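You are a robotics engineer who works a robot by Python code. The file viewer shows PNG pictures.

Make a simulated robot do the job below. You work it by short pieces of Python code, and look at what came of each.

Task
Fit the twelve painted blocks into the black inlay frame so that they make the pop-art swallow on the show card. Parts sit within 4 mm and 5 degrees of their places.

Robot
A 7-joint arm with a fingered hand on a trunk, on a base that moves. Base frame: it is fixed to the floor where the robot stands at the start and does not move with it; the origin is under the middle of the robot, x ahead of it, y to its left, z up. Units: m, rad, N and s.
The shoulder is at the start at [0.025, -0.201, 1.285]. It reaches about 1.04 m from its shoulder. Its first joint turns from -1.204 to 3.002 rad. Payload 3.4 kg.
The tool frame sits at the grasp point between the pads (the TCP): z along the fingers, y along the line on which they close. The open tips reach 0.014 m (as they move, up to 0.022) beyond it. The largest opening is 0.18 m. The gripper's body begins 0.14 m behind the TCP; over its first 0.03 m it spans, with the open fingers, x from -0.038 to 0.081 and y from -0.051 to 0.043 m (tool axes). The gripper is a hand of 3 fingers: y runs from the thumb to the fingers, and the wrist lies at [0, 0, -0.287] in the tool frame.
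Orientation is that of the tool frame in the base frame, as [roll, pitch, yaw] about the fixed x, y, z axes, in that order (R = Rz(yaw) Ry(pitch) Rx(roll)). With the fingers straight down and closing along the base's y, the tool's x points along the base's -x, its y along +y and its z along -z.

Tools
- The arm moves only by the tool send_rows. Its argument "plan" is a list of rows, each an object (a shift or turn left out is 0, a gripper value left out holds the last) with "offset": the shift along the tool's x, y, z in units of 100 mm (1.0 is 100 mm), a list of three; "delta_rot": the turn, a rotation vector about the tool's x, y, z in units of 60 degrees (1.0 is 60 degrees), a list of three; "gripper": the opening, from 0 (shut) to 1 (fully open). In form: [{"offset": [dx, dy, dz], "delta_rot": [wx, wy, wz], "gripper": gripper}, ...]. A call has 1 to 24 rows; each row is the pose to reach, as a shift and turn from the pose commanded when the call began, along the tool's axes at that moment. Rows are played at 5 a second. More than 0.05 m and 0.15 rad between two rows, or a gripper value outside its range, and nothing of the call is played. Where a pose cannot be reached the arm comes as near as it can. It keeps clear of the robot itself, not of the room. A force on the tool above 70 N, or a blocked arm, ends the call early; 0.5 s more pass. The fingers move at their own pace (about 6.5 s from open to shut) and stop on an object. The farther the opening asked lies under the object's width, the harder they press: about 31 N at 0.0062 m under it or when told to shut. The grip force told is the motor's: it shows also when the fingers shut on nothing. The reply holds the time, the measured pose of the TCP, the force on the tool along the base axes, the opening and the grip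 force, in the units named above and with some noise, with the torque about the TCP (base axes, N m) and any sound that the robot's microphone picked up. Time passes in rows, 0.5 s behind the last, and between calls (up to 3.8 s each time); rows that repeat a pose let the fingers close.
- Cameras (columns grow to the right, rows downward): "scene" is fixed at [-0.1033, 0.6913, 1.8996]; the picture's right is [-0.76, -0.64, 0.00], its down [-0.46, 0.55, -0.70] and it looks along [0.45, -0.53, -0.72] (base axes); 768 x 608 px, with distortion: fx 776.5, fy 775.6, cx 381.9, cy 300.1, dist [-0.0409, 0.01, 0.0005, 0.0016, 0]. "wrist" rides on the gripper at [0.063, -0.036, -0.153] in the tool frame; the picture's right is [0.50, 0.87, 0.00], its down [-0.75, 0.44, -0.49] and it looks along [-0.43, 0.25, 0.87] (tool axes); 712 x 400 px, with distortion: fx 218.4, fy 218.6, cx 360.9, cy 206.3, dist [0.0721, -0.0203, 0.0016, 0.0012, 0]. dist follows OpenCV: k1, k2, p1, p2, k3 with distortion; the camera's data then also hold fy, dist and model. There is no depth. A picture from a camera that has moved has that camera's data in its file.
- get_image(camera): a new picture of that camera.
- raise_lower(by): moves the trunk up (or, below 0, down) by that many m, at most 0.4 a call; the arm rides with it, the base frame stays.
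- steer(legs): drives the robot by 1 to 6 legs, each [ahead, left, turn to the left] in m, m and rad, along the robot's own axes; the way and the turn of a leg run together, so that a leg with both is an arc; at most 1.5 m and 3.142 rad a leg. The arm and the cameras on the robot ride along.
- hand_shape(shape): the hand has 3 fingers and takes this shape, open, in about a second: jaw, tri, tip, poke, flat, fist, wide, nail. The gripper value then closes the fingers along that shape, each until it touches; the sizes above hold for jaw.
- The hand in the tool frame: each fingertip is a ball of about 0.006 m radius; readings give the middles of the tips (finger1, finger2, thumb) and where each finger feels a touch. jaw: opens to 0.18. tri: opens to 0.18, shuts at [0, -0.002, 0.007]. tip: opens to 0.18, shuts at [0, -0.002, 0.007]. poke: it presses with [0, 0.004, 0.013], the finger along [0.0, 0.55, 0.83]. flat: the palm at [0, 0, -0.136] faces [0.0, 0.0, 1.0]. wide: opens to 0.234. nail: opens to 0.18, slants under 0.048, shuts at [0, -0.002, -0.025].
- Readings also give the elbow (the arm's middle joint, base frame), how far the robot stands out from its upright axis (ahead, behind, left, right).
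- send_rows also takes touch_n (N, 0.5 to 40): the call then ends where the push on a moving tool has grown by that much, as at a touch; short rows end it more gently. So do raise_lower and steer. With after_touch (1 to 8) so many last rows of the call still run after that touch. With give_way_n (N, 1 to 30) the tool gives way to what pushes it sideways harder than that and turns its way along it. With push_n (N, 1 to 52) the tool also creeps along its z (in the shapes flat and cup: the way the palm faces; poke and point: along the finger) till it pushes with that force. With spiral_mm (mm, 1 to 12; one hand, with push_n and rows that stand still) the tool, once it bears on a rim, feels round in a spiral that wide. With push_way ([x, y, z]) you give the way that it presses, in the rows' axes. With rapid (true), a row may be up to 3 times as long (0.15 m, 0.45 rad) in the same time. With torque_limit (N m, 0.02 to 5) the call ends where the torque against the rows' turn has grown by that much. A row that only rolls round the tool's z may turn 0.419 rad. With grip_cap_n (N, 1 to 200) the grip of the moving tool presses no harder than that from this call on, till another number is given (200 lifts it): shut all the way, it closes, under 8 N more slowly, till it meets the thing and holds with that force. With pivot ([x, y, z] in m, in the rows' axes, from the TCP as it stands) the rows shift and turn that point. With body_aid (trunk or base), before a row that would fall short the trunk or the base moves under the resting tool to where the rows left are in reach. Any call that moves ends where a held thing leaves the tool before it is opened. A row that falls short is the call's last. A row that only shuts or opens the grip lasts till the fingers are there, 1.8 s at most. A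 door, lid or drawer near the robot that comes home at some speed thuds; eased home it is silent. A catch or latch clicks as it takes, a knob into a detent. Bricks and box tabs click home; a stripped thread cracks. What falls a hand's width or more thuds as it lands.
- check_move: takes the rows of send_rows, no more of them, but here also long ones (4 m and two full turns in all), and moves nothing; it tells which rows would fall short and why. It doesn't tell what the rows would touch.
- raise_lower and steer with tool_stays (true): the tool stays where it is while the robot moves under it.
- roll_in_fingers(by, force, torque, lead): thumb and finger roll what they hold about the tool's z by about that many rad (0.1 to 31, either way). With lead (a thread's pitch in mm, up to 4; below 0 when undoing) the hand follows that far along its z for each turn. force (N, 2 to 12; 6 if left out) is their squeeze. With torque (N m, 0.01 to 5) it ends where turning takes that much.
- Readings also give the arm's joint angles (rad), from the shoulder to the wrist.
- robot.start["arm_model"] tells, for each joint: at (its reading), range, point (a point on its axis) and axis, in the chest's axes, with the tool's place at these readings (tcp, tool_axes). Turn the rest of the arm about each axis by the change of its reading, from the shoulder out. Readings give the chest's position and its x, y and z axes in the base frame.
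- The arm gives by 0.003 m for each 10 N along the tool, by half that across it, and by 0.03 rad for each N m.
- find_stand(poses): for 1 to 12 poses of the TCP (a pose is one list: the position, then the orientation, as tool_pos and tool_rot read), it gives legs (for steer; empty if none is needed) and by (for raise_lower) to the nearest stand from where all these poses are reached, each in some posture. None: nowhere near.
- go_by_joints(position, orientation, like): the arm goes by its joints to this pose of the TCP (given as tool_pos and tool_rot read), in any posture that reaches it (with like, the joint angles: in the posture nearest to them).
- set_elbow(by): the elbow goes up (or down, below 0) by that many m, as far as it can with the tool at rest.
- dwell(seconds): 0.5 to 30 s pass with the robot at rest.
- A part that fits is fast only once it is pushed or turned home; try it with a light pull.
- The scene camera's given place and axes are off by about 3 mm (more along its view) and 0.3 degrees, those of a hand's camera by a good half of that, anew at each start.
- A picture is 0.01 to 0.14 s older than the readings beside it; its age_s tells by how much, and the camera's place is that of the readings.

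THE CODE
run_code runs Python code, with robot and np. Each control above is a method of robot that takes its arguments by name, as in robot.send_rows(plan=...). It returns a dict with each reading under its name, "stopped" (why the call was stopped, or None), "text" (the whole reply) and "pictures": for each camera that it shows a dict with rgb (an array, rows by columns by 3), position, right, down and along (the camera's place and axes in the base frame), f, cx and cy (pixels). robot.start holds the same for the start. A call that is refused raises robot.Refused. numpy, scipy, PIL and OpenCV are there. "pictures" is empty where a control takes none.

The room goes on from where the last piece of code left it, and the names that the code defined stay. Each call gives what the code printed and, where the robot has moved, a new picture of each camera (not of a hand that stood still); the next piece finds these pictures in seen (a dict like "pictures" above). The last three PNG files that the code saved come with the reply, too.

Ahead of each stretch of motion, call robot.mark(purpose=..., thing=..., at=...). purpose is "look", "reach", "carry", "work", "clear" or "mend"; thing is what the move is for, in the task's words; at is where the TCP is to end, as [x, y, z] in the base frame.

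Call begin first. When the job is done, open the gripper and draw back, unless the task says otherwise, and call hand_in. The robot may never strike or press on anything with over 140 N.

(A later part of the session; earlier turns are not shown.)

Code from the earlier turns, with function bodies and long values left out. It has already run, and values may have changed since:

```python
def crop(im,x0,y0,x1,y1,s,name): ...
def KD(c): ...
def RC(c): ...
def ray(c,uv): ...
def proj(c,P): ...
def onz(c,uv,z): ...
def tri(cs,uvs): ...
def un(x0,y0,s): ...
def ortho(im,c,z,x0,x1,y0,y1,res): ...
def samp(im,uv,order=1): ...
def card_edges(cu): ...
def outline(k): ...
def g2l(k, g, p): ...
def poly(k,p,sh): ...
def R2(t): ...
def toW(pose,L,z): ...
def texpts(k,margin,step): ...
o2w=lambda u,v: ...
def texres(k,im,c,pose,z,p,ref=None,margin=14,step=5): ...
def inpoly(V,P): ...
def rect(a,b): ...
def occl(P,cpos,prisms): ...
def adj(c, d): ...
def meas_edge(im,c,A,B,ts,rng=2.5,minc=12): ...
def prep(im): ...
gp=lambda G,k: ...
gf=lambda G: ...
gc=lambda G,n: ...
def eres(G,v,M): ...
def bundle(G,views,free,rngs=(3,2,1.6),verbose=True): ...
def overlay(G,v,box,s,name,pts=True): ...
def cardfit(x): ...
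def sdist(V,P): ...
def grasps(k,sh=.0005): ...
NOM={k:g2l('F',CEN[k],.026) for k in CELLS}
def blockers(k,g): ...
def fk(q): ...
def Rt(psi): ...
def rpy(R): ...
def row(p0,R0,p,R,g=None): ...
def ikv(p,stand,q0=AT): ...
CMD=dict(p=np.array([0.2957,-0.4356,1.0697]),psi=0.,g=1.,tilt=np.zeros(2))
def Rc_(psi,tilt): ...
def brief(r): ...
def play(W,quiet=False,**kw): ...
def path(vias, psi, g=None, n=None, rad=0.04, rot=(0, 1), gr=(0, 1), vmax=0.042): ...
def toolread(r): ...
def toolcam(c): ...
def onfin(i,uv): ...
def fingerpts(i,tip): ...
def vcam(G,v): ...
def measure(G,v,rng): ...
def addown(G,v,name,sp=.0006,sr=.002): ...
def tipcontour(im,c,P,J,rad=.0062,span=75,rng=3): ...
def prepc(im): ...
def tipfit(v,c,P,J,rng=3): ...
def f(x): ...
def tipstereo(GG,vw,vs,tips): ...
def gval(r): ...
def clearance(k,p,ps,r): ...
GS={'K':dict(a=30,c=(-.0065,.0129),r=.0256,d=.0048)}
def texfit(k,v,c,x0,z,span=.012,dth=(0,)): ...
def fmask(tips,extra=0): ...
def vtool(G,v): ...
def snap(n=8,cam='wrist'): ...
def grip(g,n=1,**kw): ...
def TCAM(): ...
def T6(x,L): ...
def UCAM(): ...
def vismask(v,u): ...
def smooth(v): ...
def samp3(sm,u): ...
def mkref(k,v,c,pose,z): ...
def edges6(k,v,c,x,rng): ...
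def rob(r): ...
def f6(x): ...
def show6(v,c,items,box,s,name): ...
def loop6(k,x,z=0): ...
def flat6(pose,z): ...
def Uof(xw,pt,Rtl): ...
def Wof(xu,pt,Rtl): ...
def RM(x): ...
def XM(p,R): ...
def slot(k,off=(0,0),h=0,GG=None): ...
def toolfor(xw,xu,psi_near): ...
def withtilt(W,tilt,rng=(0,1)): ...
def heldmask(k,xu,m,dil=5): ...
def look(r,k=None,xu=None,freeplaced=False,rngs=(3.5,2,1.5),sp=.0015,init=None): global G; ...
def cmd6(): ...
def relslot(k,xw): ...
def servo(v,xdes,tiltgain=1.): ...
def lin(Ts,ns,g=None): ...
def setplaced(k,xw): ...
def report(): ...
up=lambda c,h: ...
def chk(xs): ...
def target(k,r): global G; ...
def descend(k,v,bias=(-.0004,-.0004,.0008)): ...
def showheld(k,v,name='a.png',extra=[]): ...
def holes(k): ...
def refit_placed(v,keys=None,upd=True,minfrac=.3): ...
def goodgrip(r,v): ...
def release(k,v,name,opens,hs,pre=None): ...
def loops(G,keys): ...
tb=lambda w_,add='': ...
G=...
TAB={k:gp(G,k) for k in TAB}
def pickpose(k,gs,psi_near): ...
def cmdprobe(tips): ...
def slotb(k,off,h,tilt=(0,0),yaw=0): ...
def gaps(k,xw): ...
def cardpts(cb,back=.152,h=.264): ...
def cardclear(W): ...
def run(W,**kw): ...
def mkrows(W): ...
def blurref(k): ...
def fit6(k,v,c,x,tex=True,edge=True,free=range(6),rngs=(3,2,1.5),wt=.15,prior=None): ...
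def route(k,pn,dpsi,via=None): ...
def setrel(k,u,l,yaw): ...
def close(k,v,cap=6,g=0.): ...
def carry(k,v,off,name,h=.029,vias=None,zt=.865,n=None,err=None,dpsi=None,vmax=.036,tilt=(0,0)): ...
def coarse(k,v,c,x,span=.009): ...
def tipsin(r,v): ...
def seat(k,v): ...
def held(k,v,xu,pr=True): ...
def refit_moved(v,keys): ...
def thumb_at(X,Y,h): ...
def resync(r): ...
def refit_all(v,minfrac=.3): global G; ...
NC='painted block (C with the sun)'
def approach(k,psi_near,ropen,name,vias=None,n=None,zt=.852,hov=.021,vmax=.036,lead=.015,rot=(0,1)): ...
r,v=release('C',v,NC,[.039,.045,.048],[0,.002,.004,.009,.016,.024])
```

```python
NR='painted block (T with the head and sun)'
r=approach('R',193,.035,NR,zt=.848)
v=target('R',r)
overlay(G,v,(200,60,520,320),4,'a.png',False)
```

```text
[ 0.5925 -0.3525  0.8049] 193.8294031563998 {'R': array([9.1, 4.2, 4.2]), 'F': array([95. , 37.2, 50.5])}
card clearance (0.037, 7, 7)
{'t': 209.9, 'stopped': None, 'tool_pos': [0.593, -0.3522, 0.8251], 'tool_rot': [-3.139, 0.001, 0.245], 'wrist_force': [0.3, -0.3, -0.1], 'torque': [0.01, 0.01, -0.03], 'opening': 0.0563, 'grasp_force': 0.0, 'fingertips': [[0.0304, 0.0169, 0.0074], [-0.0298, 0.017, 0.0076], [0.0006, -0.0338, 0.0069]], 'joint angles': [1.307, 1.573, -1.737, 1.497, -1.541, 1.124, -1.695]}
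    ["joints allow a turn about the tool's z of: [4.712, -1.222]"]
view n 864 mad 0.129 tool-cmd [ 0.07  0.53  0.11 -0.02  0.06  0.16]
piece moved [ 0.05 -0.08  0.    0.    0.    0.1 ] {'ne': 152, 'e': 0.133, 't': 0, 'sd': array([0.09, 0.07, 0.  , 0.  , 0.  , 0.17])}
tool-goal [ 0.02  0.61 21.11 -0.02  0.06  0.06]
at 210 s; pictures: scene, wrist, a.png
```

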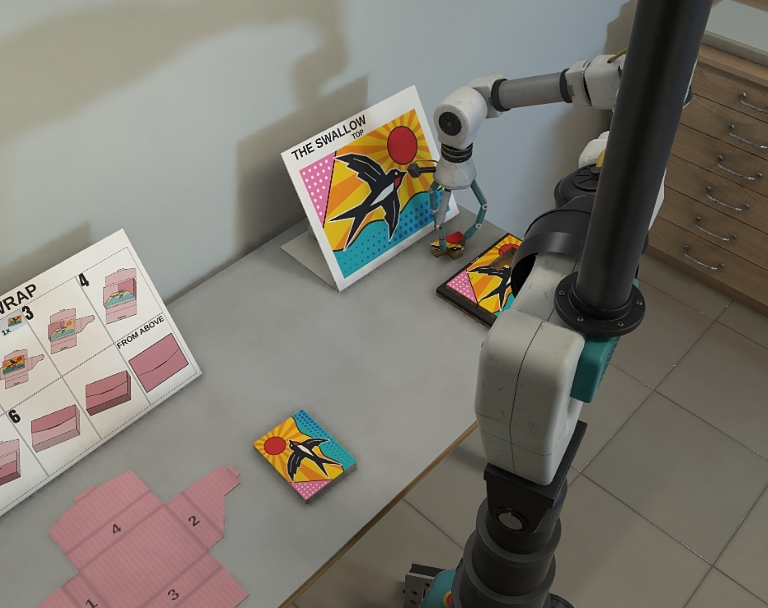

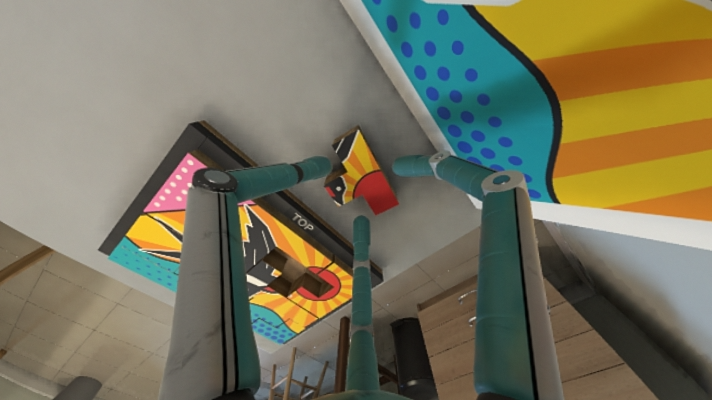

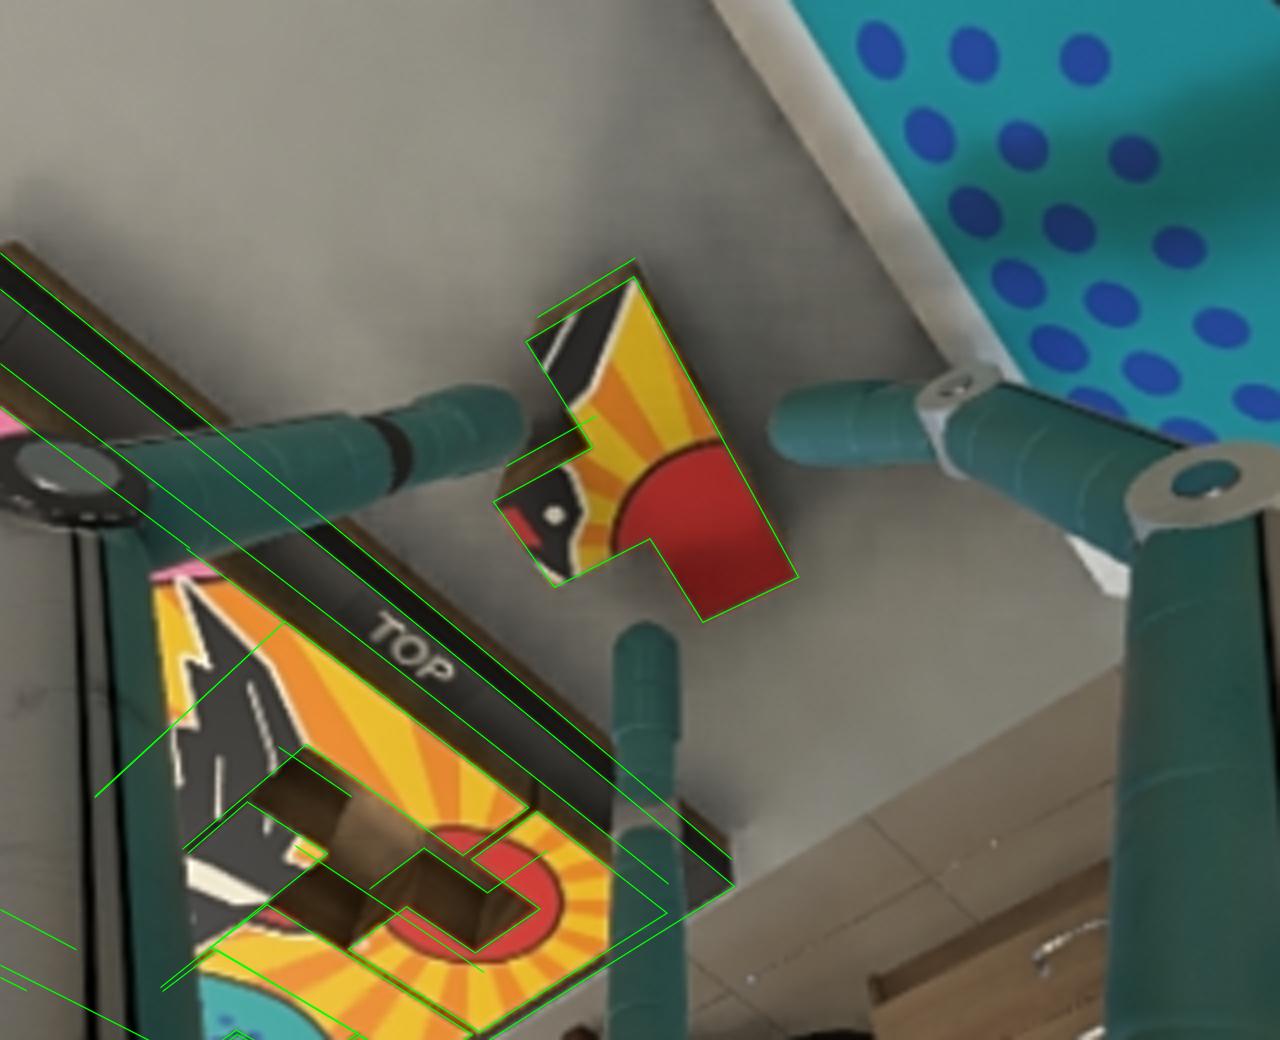

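```python
r=descend('R',v)
v=target('R',r)
print(r['stopped'],r['wrist_force'])
```

```text
card clearance (0.026, 4, 6)
{'t': 212.2, 'stopped': None, 'tool_pos': [0.5922, -0.3514, 0.8043], 'tool_rot': [-3.139, -0.001, 0.247], 'wrist_force': [0.0, -0.9, 0.2], 'torque': [-0.01, 0.01, 0.02], 'opening': 0.0563, 'grasp_force': 0.1, 'fingertips': [[0.0304, 0.0169, 0.0074], [-0.0298, 0.017, 0.0076], [0.0006, -0.0338, 0.0069]], 'joint angles': [1.271, 1.548, -1.756, 1.471, -1.531, 1.068, -1.7]}
    ["joints allow a turn about the tool's z of: [4.712, -1.222]"]
view n 860 mad 0.141 tool-cmd [-0.56  0.49  0.33  0.03  0.01  0.28]
piece moved [-0.04 -0.04  0.    0.    0.   -0.04] {'ne': 198, 'e': 0.141, 't': 0, 'sd': array([0.06, 0.07, 0.  , 0.  , 0.  , 0.13])}
tool-goal [-0.18  0.4  -0.58  0.03  0.01  0.17]
None [0.0, -0.9, 0.2]
at 212 s; pictures: scene, wrist
```

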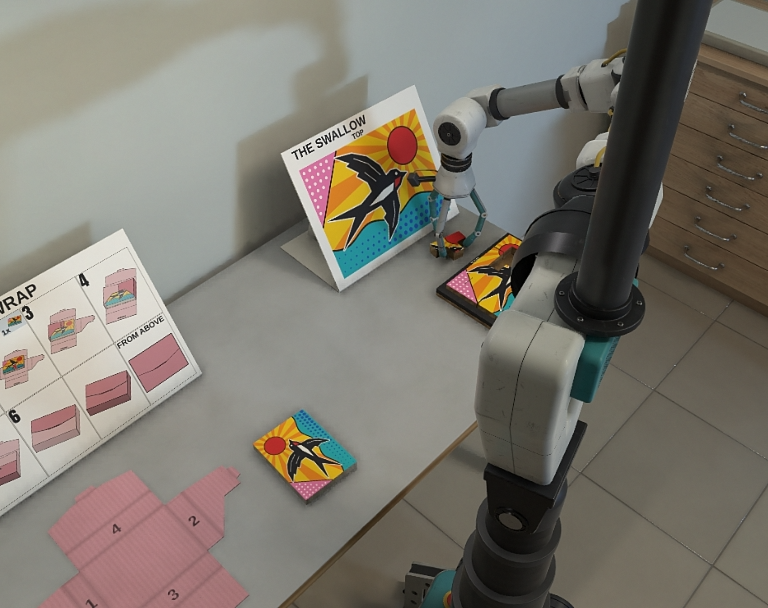

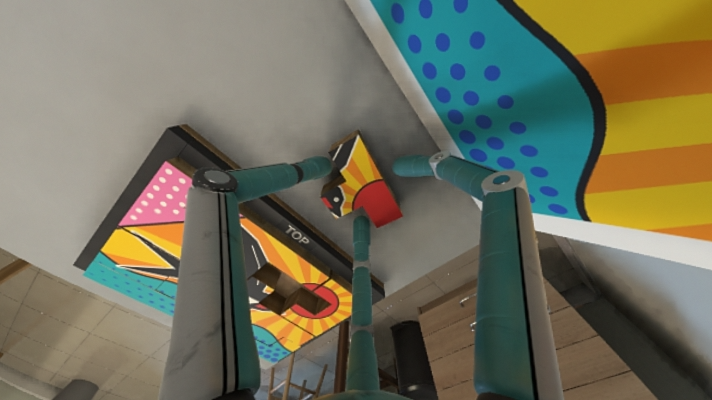

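```python
r,v=close('R',v,8)
print(goodgrip(r,v));tipsin(r,v)
showheld('R',v)
```

```text
{'t': 213.9, 'stopped': None, 'tool_pos': [0.5921, -0.3515, 0.8043], 'tool_rot': [-3.139, -0.001, 0.247], 'wrist_force': [0.9, 0.6, 0.2], 'torque': [0.02, -0.02, 0.01], 'opening': 0.0316, 'grasp_force': 5.7, 'fingertips': [[0.0203, 0.013, 0.0072], [-0.0172, 0.0093, 0.0065], [0.0002, -0.0206, 0.0074]], 'joint angles': [1.271, 1.548, -1.756, 1.471, -1.531, 1.068, -1.7]}
    ['mean force: [-0.07, 0.02, -0.07]', 'touch: [[0.0163, 0.0106, 0.0066], [-0.0141, 0.0074, 0.0065], [0.0003, -0.0168, 0.0069]]', "joints allow a turn about the tool's z of: [4.712, -1.222]"]
held [ -1.93   0.4   -1.9   -0.81  -0.44 150.87] {'ne': 118, 'e': 0.132, 't': 2.24, 'sd': array([0.06, 0.02, 0.14, 0.18, 0.15, 0.02])}
view n 740 mad 0.132 tool-cmd [-0.73  0.3   0.38  0.04 -0.01  0.25]
piece rel slot (up,left,h,tilt,yaw) [129.51  34.91  -7.4    0.68   0.65 -11.62]
True
[array([22.3, -2.1, -5. ]), array([-12.3, -17.1,  -4.6]), array([-11.7,  17.4,  -5.8])]
at 214 s; pictures: scene, wrist, a.png
```

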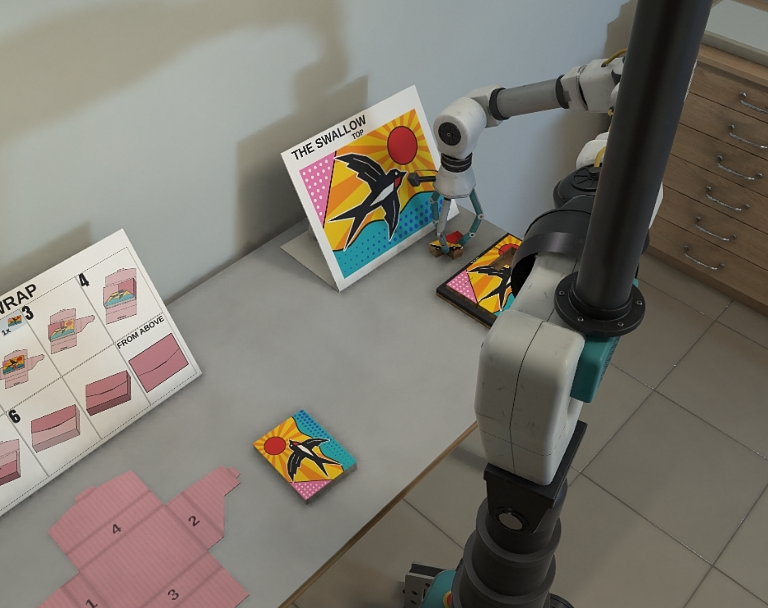

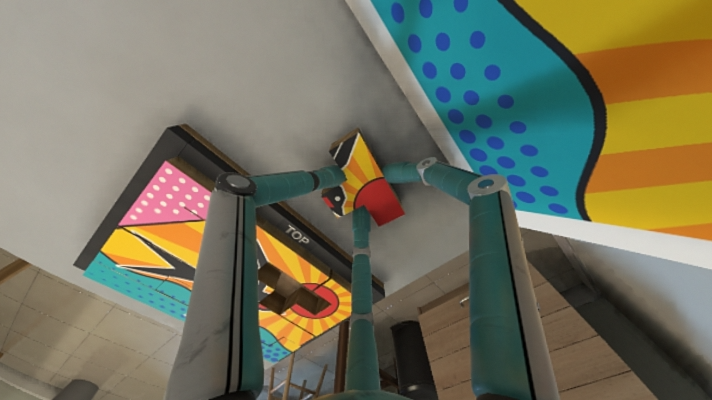

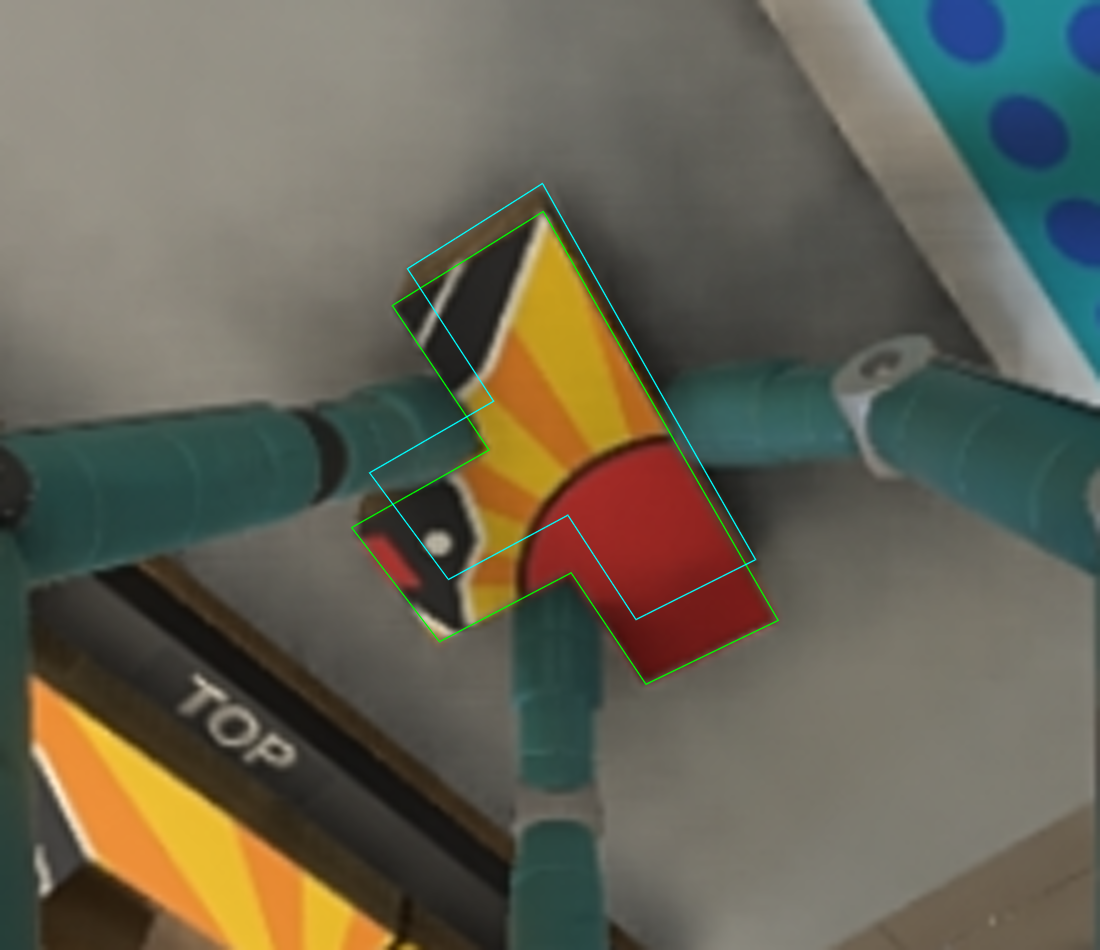

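```python
r,v=carry('R',v,(2.0,0.7),NR,h=.0295,tilt=(0,-7),zt=.86)
gaps('R',v['xw']);tipsin(r,v)
showheld('R',v,extra=holes('R'))
```

```text
card clearance (0.038, 0, 6)
{'t': 216.7, 'stopped': None, 'tool_pos': [0.4609, -0.3788, 0.8416], 'tool_rot': [3.071, -0.108, 0.454], 'wrist_force': [0.1, -1.1, 1.0], 'torque': [-0.01, -0.01, -0.02], 'opening': 0.0315, 'grasp_force': 5.6, 'fingertips': [[0.0208, 0.0116, 0.0068], [-0.0172, 0.0093, 0.0065], [0.0002, -0.0206, 0.0074]], 'joint angles': [1.388, 1.997, -1.878, 1.874, -1.682, 0.949, -1.915]}
    ['touch: [[0.0188, 0.0099, 0.0072], [-0.0143, 0.0064, 0.0069], [-0.0006, -0.0167, 0.0067]]', "joints allow a turn about the tool's z of: [4.887, -1.047]"]
held [ -2.21  -0.09  -2.02  -0.52  -0.69 151.98] {'ne': 123, 'e': 0.119, 't': 2.11, 'sd': array([0.06, 0.02, 0.13, 0.17, 0.14, 0.02])}
view n 809 mad 0.18 tool-cmd [ 0.17 -0.84  1.18  0.02  0.31  0.07]
piece rel slot (up,left,h,tilt,yaw) [-0.42  0.43 30.39 -0.38 -6.6   1.16]
 bottom centre [2.08 0.29] h 30.53
   left ['V gap 2.4 z 8.2']
   down ['T gap 1.1 z 7.8']
   left ['T gap 2.1 z 5.5']
   down ['3 gap 3.0 z 5.1']
   right ['C gap -0.1 z 5.7']
   down ['C gap 2.2 z 8.3']
   right ['C gap 0.4 z 8.9']
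   up ['V gap -1.1 z 10.7', 'C gap -1.0 z 11.1']
[array([22. , -1.6, -4.5]), array([-12.7, -17.4,  -4.6]), array([-11.3,  17.1,  -5.6])]
at 217 s; pictures: scene, wrist, a.png
```

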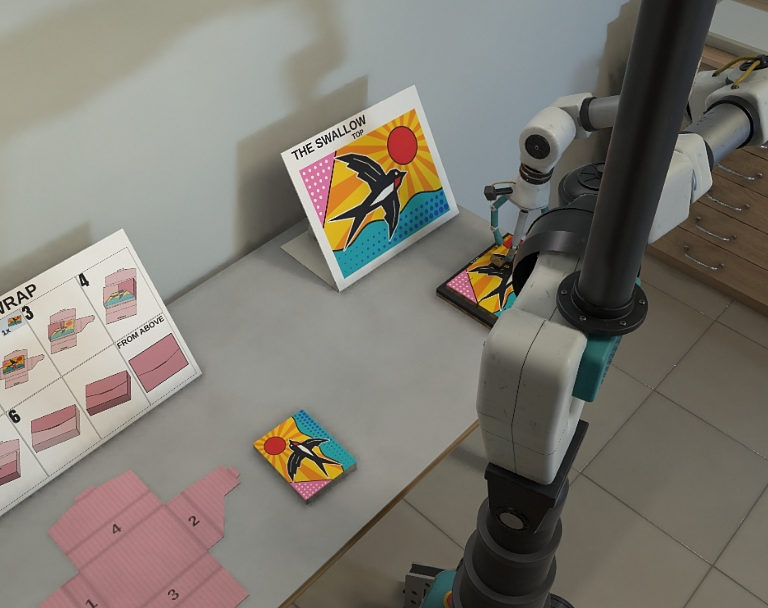

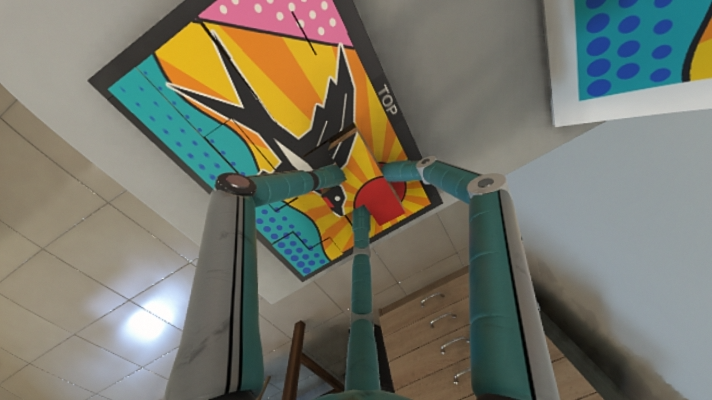

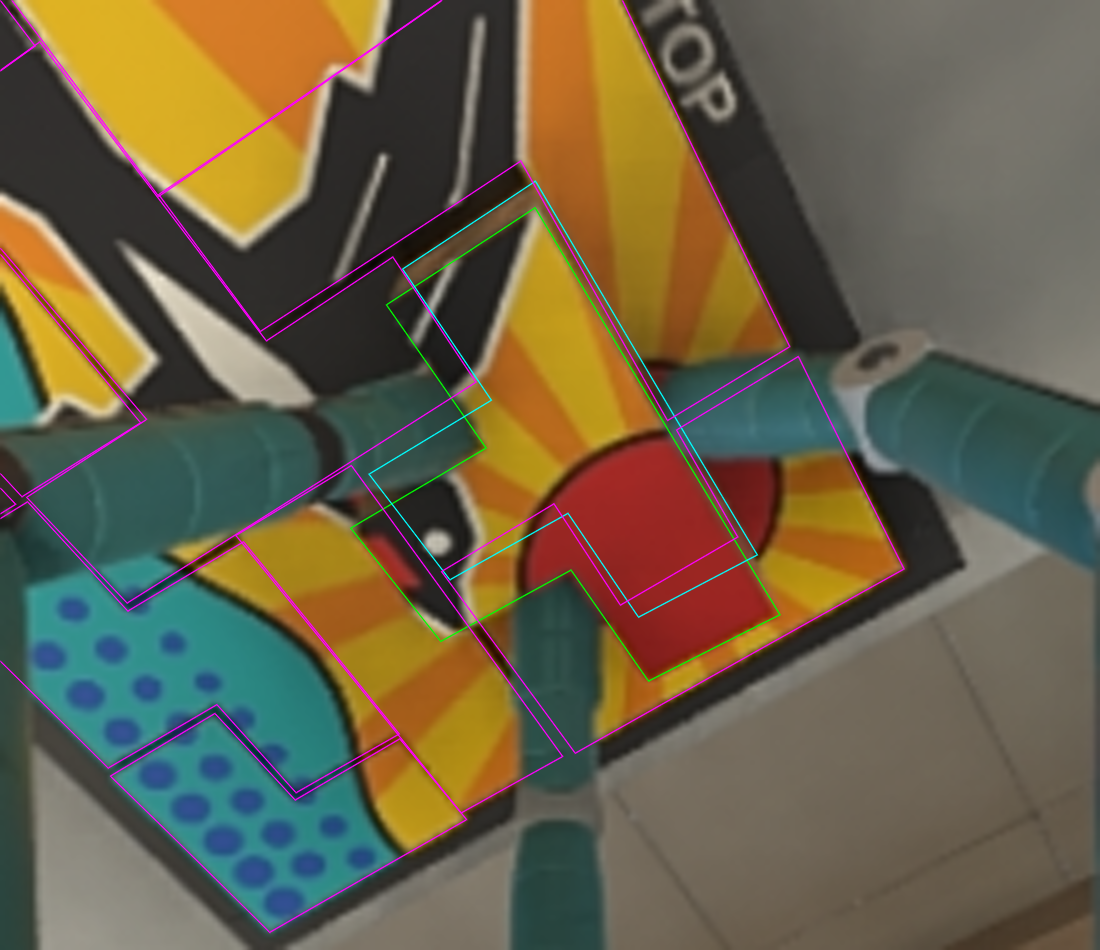

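```python
T1=servo(v,slotb('R',(1.8,0.8),.0262,(0,-7),yaw=0.1))
r=run(lin([T1],[2]),touch_n=4)
if r['stopped']: resync(r)
v=look(r,'R',v['xu'],freeplaced=True);gaps('R',v['xw']);refit_placed(v,upd=False)
showheld('R',v,extra=holes('R'))
```

```text
{'t': 217.6, 'stopped': None, 'tool_pos': [0.4609, -0.3792, 0.8362], 'tool_rot': [3.076, -0.122, 0.439], 'wrist_force': [0.3, -0.1, -0.8], 'torque': [0.0, 0.03, 0.0], 'opening': 0.0315, 'grasp_force': 5.5, 'fingertips': [[0.0208, 0.0116, 0.0068], [-0.0172, 0.0093, 0.0065], [0.0002, -0.0206, 0.0074]], 'joint angles': [1.388, 1.997, -1.895, 1.869, -1.674, 0.923, -1.909]}
    ['touch: [[0.0169, 0.0104, 0.0065], [-0.0142, 0.0071, 0.0071], [0.0006, -0.017, 0.0071]]', "joints allow a turn about the tool's z of: [4.887, -1.047]"]
held [ -2.12  -0.07  -2.    -0.68  -0.51 151.74] {'ne': 123, 'e': 0.13, 't': 2.01, 'sd': array([0.06, 0.02, 0.13, 0.17, 0.14, 0.02])}
view n 803 mad 0.099 tool-cmd [ 0.94 -0.85  1.06  0.23  0.12  0.21]
piece rel slot (up,left,h,tilt,yaw) [-0.11  0.81 25.94  0.44 -7.26  0.02]
 bottom centre [2.63 0.97] h 26.11
   left ['V gap 2.0 z 4.4']
   down ['T gap 2.1 z 3.8']
   left ['T gap 1.0 z 1.0']
   down ['3 gap 3.6 z 0.3']
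   right ['C gap 1.3 z 0.8']
   down ['C gap 2.5 z 3.4']
   right ['C gap 1.2 z 3.8']
   up ['V gap -1.6 z 6.7', 'C gap -1.0 z 6.6']
   K [ 0.75  0.74 -0.09] sd [0.01 0.01 0.02] t 2.95 vis 0.59
   Q [-0.76  0.21  0.33] sd [0.01 0.01 0.02] t 2.56 vis 1.0
   L [-0.68 -0.77  0.13] sd [0.02 0.03 0.07] t 1.88 vis 1.0
   4 [-0.84  0.21  0.12] sd [0.06 0.05 0.23] t 2.65 vis 0.48
   P [0.04 1.63 0.16] sd [0.01 0.01 0.02] t 2.18 vis 1.0
   T [0.73 1.14 0.63] sd [0.01 0.02 0.03] t 3.02 vis 0.49
   V [0.35 2.47 0.18] sd [0.02 0.02 0.03] t 3.05 vis 0.92
   2 [ 0.34  0.33 -0.6 ] sd [0.04 0.07 0.14] t 1.91 vis 0.69
   3 [-0.73  1.43 -0.24] sd [0.12 0.06 0.25] t 1.46 vis 0.68
   S [ 0.42 -0.02 -0.73] sd [0.02 0.03 0.08] t 1.62 vis 0.75
   C hidden 0.29
at 218 s; pictures: scene, wrist, a.png
```

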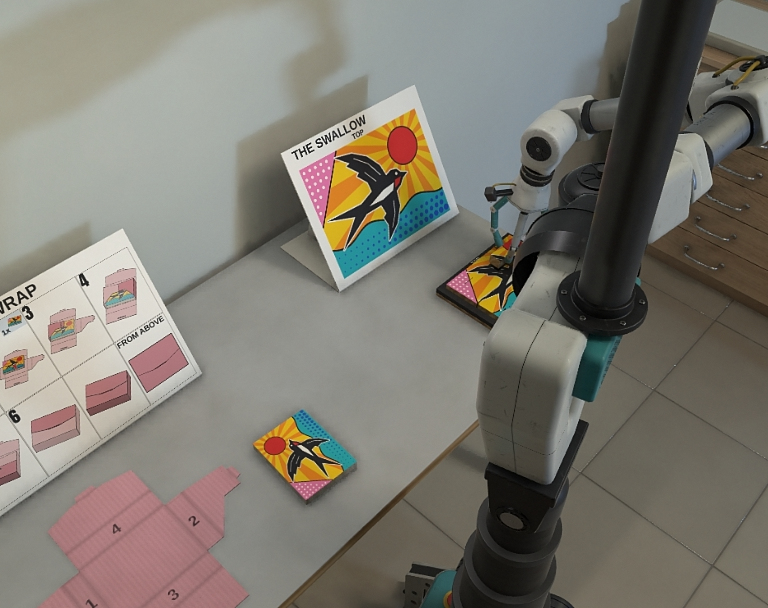

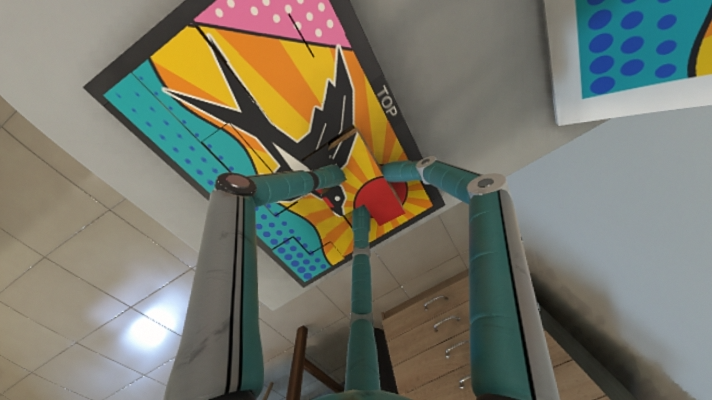

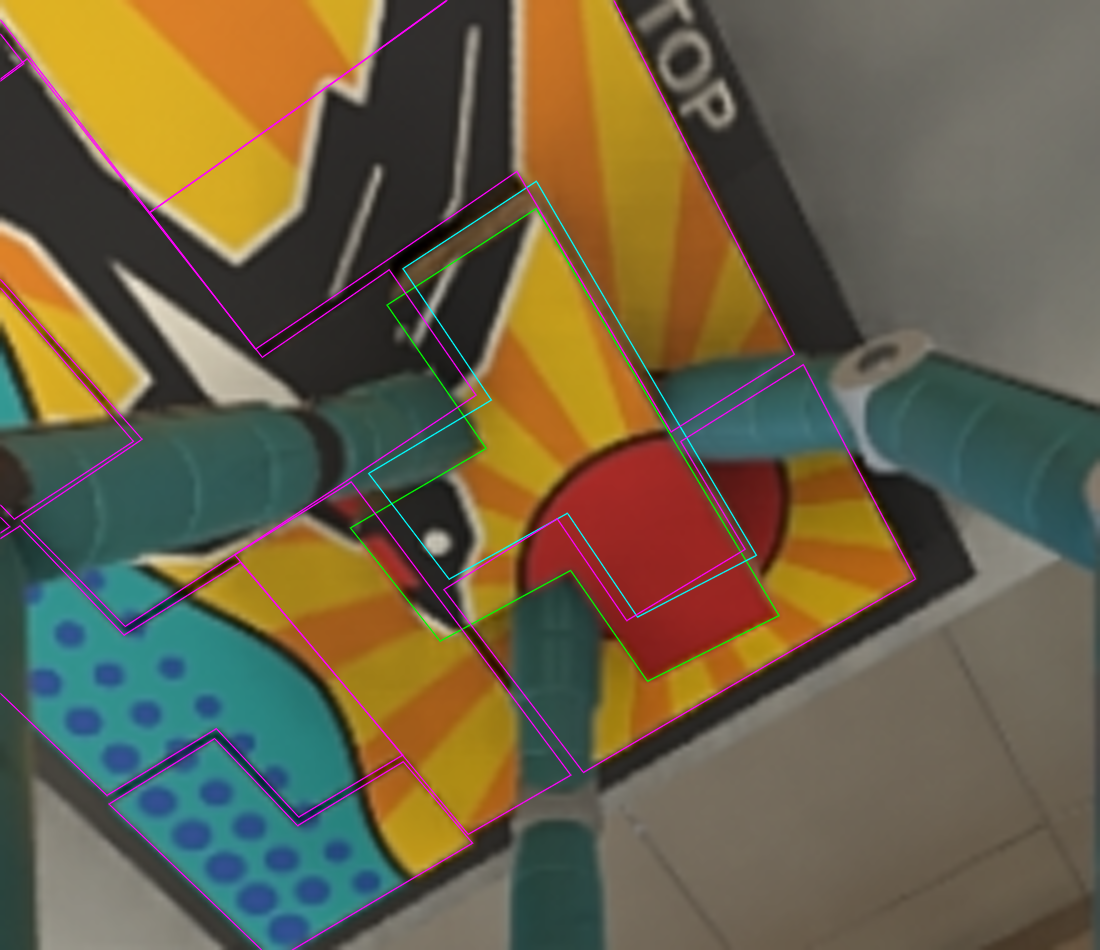

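```python
T1=servo(v,slotb('R',(1.9,0.95),.0212,(0.2,-7.2),yaw=0.1));T2=servo(v,slotb('R',(0.1,0.95),.0204,(0.2,-7.2),yaw=0.1))
r=run(lin([T1,T2],[2,2]),touch_n=4)
if r['stopped']: resync(r)
v=look(r,'R',v['xu'],freeplaced=True);gaps('R',v['xw']);refit_placed(v,upd=False)
showheld('R',v,extra=holes('R'))
```

```text
{'t': 219.1, 'stopped': None, 'tool_pos': [0.4589, -0.3794, 0.8314], 'tool_rot': [3.076, -0.124, 0.439], 'wrist_force': [0.8, 0.8, 1.0], 'torque': [-0.04, 0.02, 0.0], 'opening': 0.0309, 'grasp_force': 5.7, 'fingertips': [[0.0208, 0.0116, 0.0068], [-0.0172, 0.0093, 0.0065], [0.0001, -0.0205, 0.0068]], 'joint angles': [1.382, 1.991, -1.911, 1.868, -1.681, 0.902, -1.904]}
    ['touch: [[0.0173, 0.0102, 0.0068], [-0.0139, 0.0072, 0.007], [0.0002, -0.017, 0.0069]]', "joints allow a turn about the tool's z of: [4.887, -1.047]"]
held [ -1.74  -0.16  -2.18  -1.17   0.82 151.38] {'ne': 142, 'e': 0.174, 't': 2.16, 'sd': array([0.06, 0.02, 0.13, 0.17, 0.13, 0.02])}
view n 827 mad 0.091 tool-cmd [ 1.4  -0.27  0.29  0.46 -0.    0.15]
piece rel slot (up,left,h,tilt,yaw) [-2.55  1.38 19.24  1.5  -8.26 -0.25]
 bottom centre [0.57 1.94] h 19.47
   left ['V gap 1.0 z -1.5']
   down ['T gap 0.2 z -2.7']
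   left ['T gap -0.1 z -5.9']
   down ['3 gap 1.6 z -7.1']
   right ['C gap 2.3 z -6.6']
   down ['C gap 0.7 z -4.0']
   right ['C gap 2.1 z -3.6']
   up ['V gap 0.4 z 0.1', 'C gap 0.7 z -0.4']
   K [ 0.7   0.78 -0.07] sd [0.01 0.01 0.02] t 2.99 vis 0.51
   Q [-0.82  0.26  0.3 ] sd [0.01 0.01 0.02] t 2.81 vis 1.0
   L [-0.72 -0.8   0.09] sd [0.02 0.02 0.06] t 1.81 vis 1.0
   4 [-0.88  0.18  0.04] sd [0.06 0.06 0.24] t 2.79 vis 0.46
   P [0.   1.65 0.19] sd [0.01 0.01 0.02] t 2.38 vis 1.0
   T [0.7  1.21 0.69] sd [0.01 0.02 0.03] t 3.61 vis 0.47
   V [0.33 2.47 0.19] sd [0.02 0.02 0.03] t 3.28 vis 0.94
   2 [ 0.3   0.34 -0.54] sd [0.04 0.08 0.15] t 1.95 vis 0.66
   3 [-0.65  1.4  -0.41] sd [0.13 0.06 0.26] t 1.49 vis 0.65
   S [ 0.39 -0.01 -0.71] sd [0.02 0.03 0.07] t 1.6 vis 0.77
   C [0.29 0.63 0.18] sd [0.04 0.05 0.1 ] t 2.32 vis 0.43
at 219 s; pictures: scene, wrist, a.png
```

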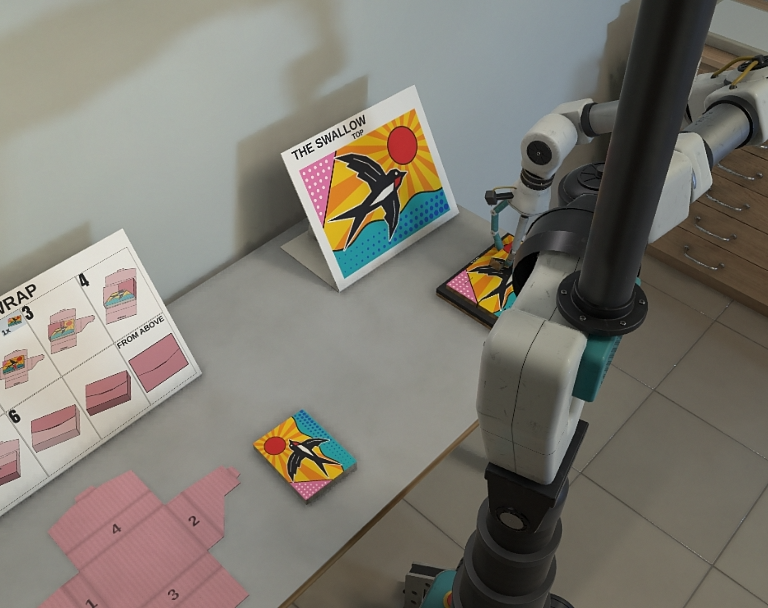

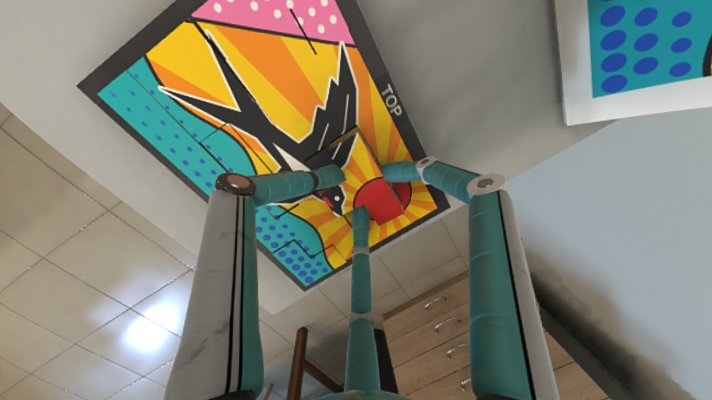

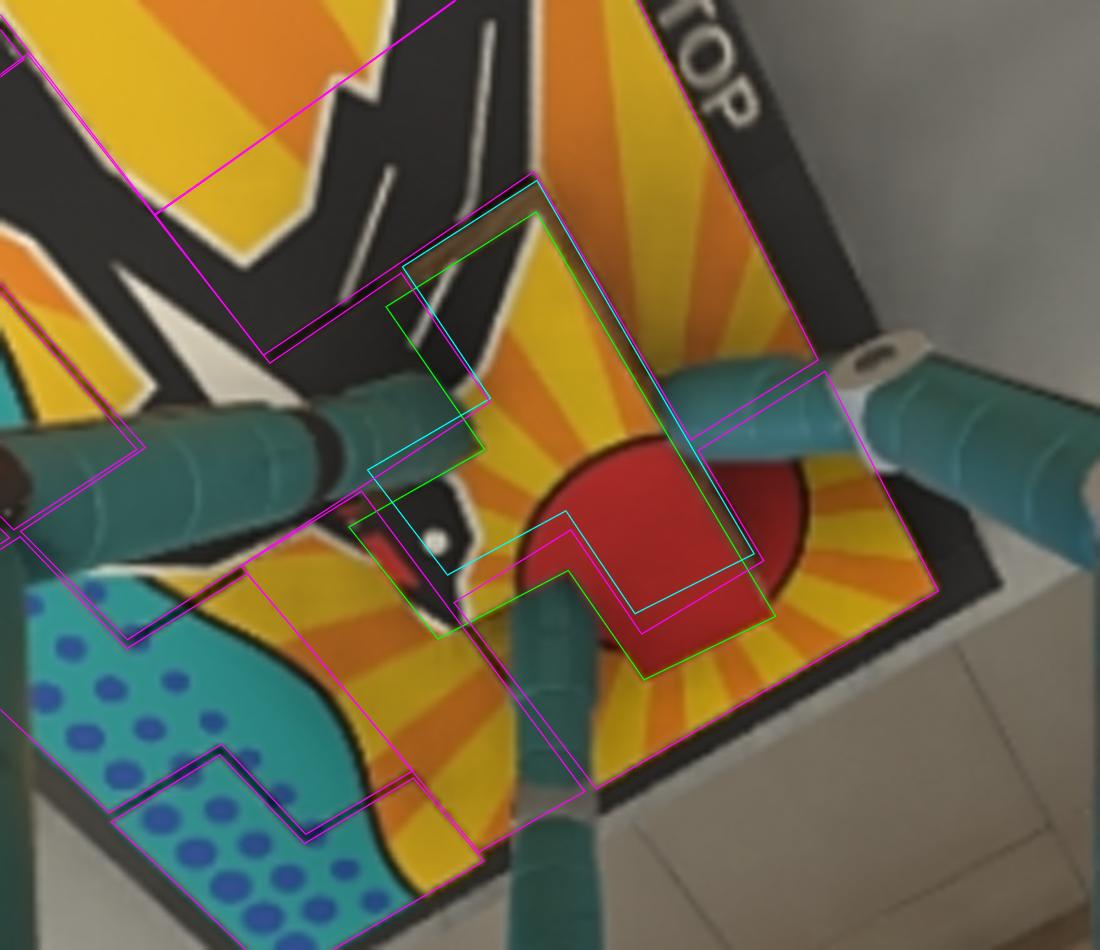

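```python
from PIL import Image
im=seen['wrist']['rgb']
Image.fromarray(np.asarray(v['rgb'] if 'rgb' in v else im).clip(0,255).astype(np.uint8)).crop((290,115,420,235)).resize((1170,1080),Image.BICUBIC).save('a.png')
print(v.keys())
```

```text
dict_keys(['n', 'c', 'rgb', 'im', 'fm', 'mask', 'sm', 'xu', 'keys', 'own', 'tool', 'cmd', 'err', 'xw'])
at 219 s; pictures: a.png
```

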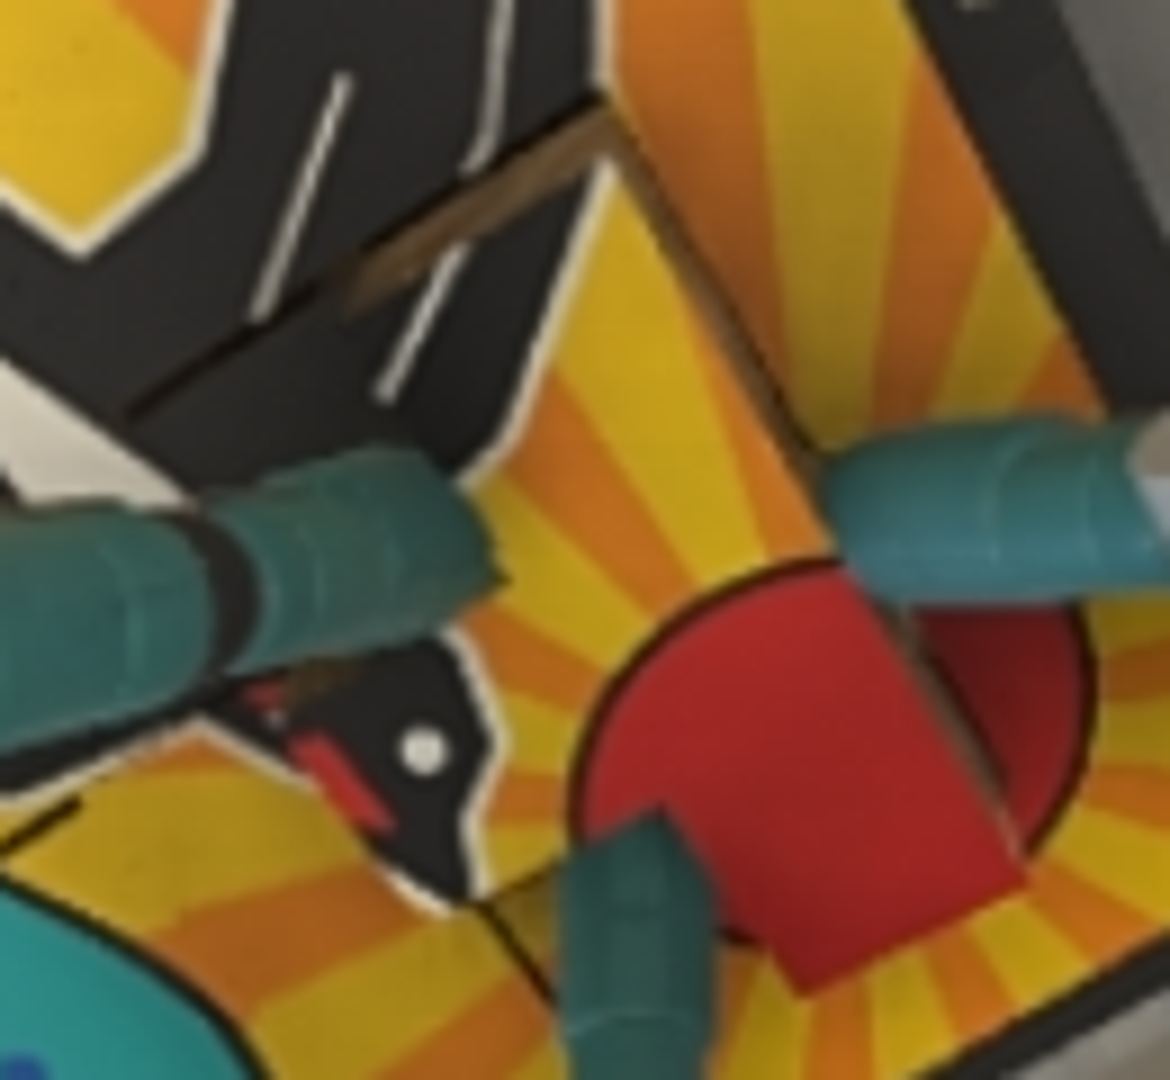

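```python
T1=servo(v,slotb('R',(0.45,1.6),.0178,(0.8,-4.0),yaw=0.0));T2=servo(v,slotb('R',(0.55,1.3),.0135,(0.2,-0.6),yaw=0.1))
r=run(lin([T1,T2],[2,3]),touch_n=4)
if r['stopped']: resync(r)
v=look(r,'R',v['xu'],freeplaced=True);gaps('R',v['xw']);tipsin(r,v);refit_placed(v,upd=False)
showheld('R',v,extra=holes('R'))
```

```text
{'t': 220.5, 'stopped': None, 'tool_pos': [0.4599, -0.379, 0.8267], 'tool_rot': [3.117, 0.007, 0.435], 'wrist_force': [0.0, 0.2, -0.1], 'torque': [-0.03, 0.0, -0.02], 'opening': 0.0311, 'grasp_force': 5.6, 'fingertips': [[0.0208, 0.0116, 0.0068], [-0.0172, 0.0093, 0.0065], [0.0001, -0.0205, 0.0068]], 'joint angles': [1.356, 1.885, -1.868, 1.796, -1.656, 1.049, -1.873]}
    ['touch: [[0.0171, 0.0101, 0.0066], [-0.014, 0.0065, 0.0073], [0.0001, -0.0167, 0.007]]', "joints allow a turn about the tool's z of: [4.887, -1.047]"]
held [ -1.76  -0.21  -2.21  -0.98   0.84 151.57] {'ne': 142, 'e': 0.225, 't': 2.27, 'sd': array([0.06, 0.02, 0.14, 0.22, 0.15, 0.02])}
view n 830 mad 0.112 tool-cmd [ 0.36 -0.16  1.18  0.11  0.15 -0.22]
piece rel slot (up,left,h,tilt,yaw) [-0.75  1.28 14.54 -0.32 -0.59 -0.04]
 bottom centre [-0.53  1.16] h 14.54
   left ['V gap 1.8 z -7.4']
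   down ['T gap -0.4 z -7.4']
   left ['T gap 0.7 z -7.5']
   down ['3 gap 0.3 z -7.5']
   right ['C gap 1.5 z -7.4']
   down ['C gap 0.1 z -7.1']
   right ['C gap 1.3 z -7.0']
   up ['V gap 1.3 z -7.2', 'C gap 1.1 z -6.9']
[array([22.3, -1.4, -4.7]), array([-12.2, -17.5,  -3.8]), array([-11.1,  17. ,  -4.9])]
   K [ 0.69  0.79 -0.05] sd [0.02 0.02 0.02] t 3.33 vis 0.41
   Q [-0.85  0.29  0.34] sd [0.01 0.01 0.02] t 2.61 vis 1.0
   L [-0.76 -0.81  0.05] sd [0.02 0.02 0.06] t 2.09 vis 1.0
   4 [-0.88  0.17  0.07] sd [0.06 0.06 0.26] t 2.53 vis 0.45
   P [-0.01  1.65  0.17] sd [0.01 0.01 0.02] t 2.68 vis 1.0
   T [-0.05  1.11  0.07] sd [0.01 0.02 0.03] t 3.44 vis 0.47
   V [0.28 2.49 0.16] sd [0.02 0.02 0.03] t 3.56 vis 0.93
   2 [ 0.29  0.38 -0.51] sd [0.04 0.07 0.14] t 1.92 vis 0.7
   3 [-0.63  1.34 -0.53] sd [0.14 0.06 0.29] t 1.64 vis 0.63
   S [ 0.33 -0.01 -0.67] sd [0.02 0.03 0.07] t 1.91 vis 0.78
   C [-0.11  0.52  0.37] sd [0.03 0.04 0.09] t 2.3 vis 0.48
at 221 s; pictures: scene, wrist, a.png
```

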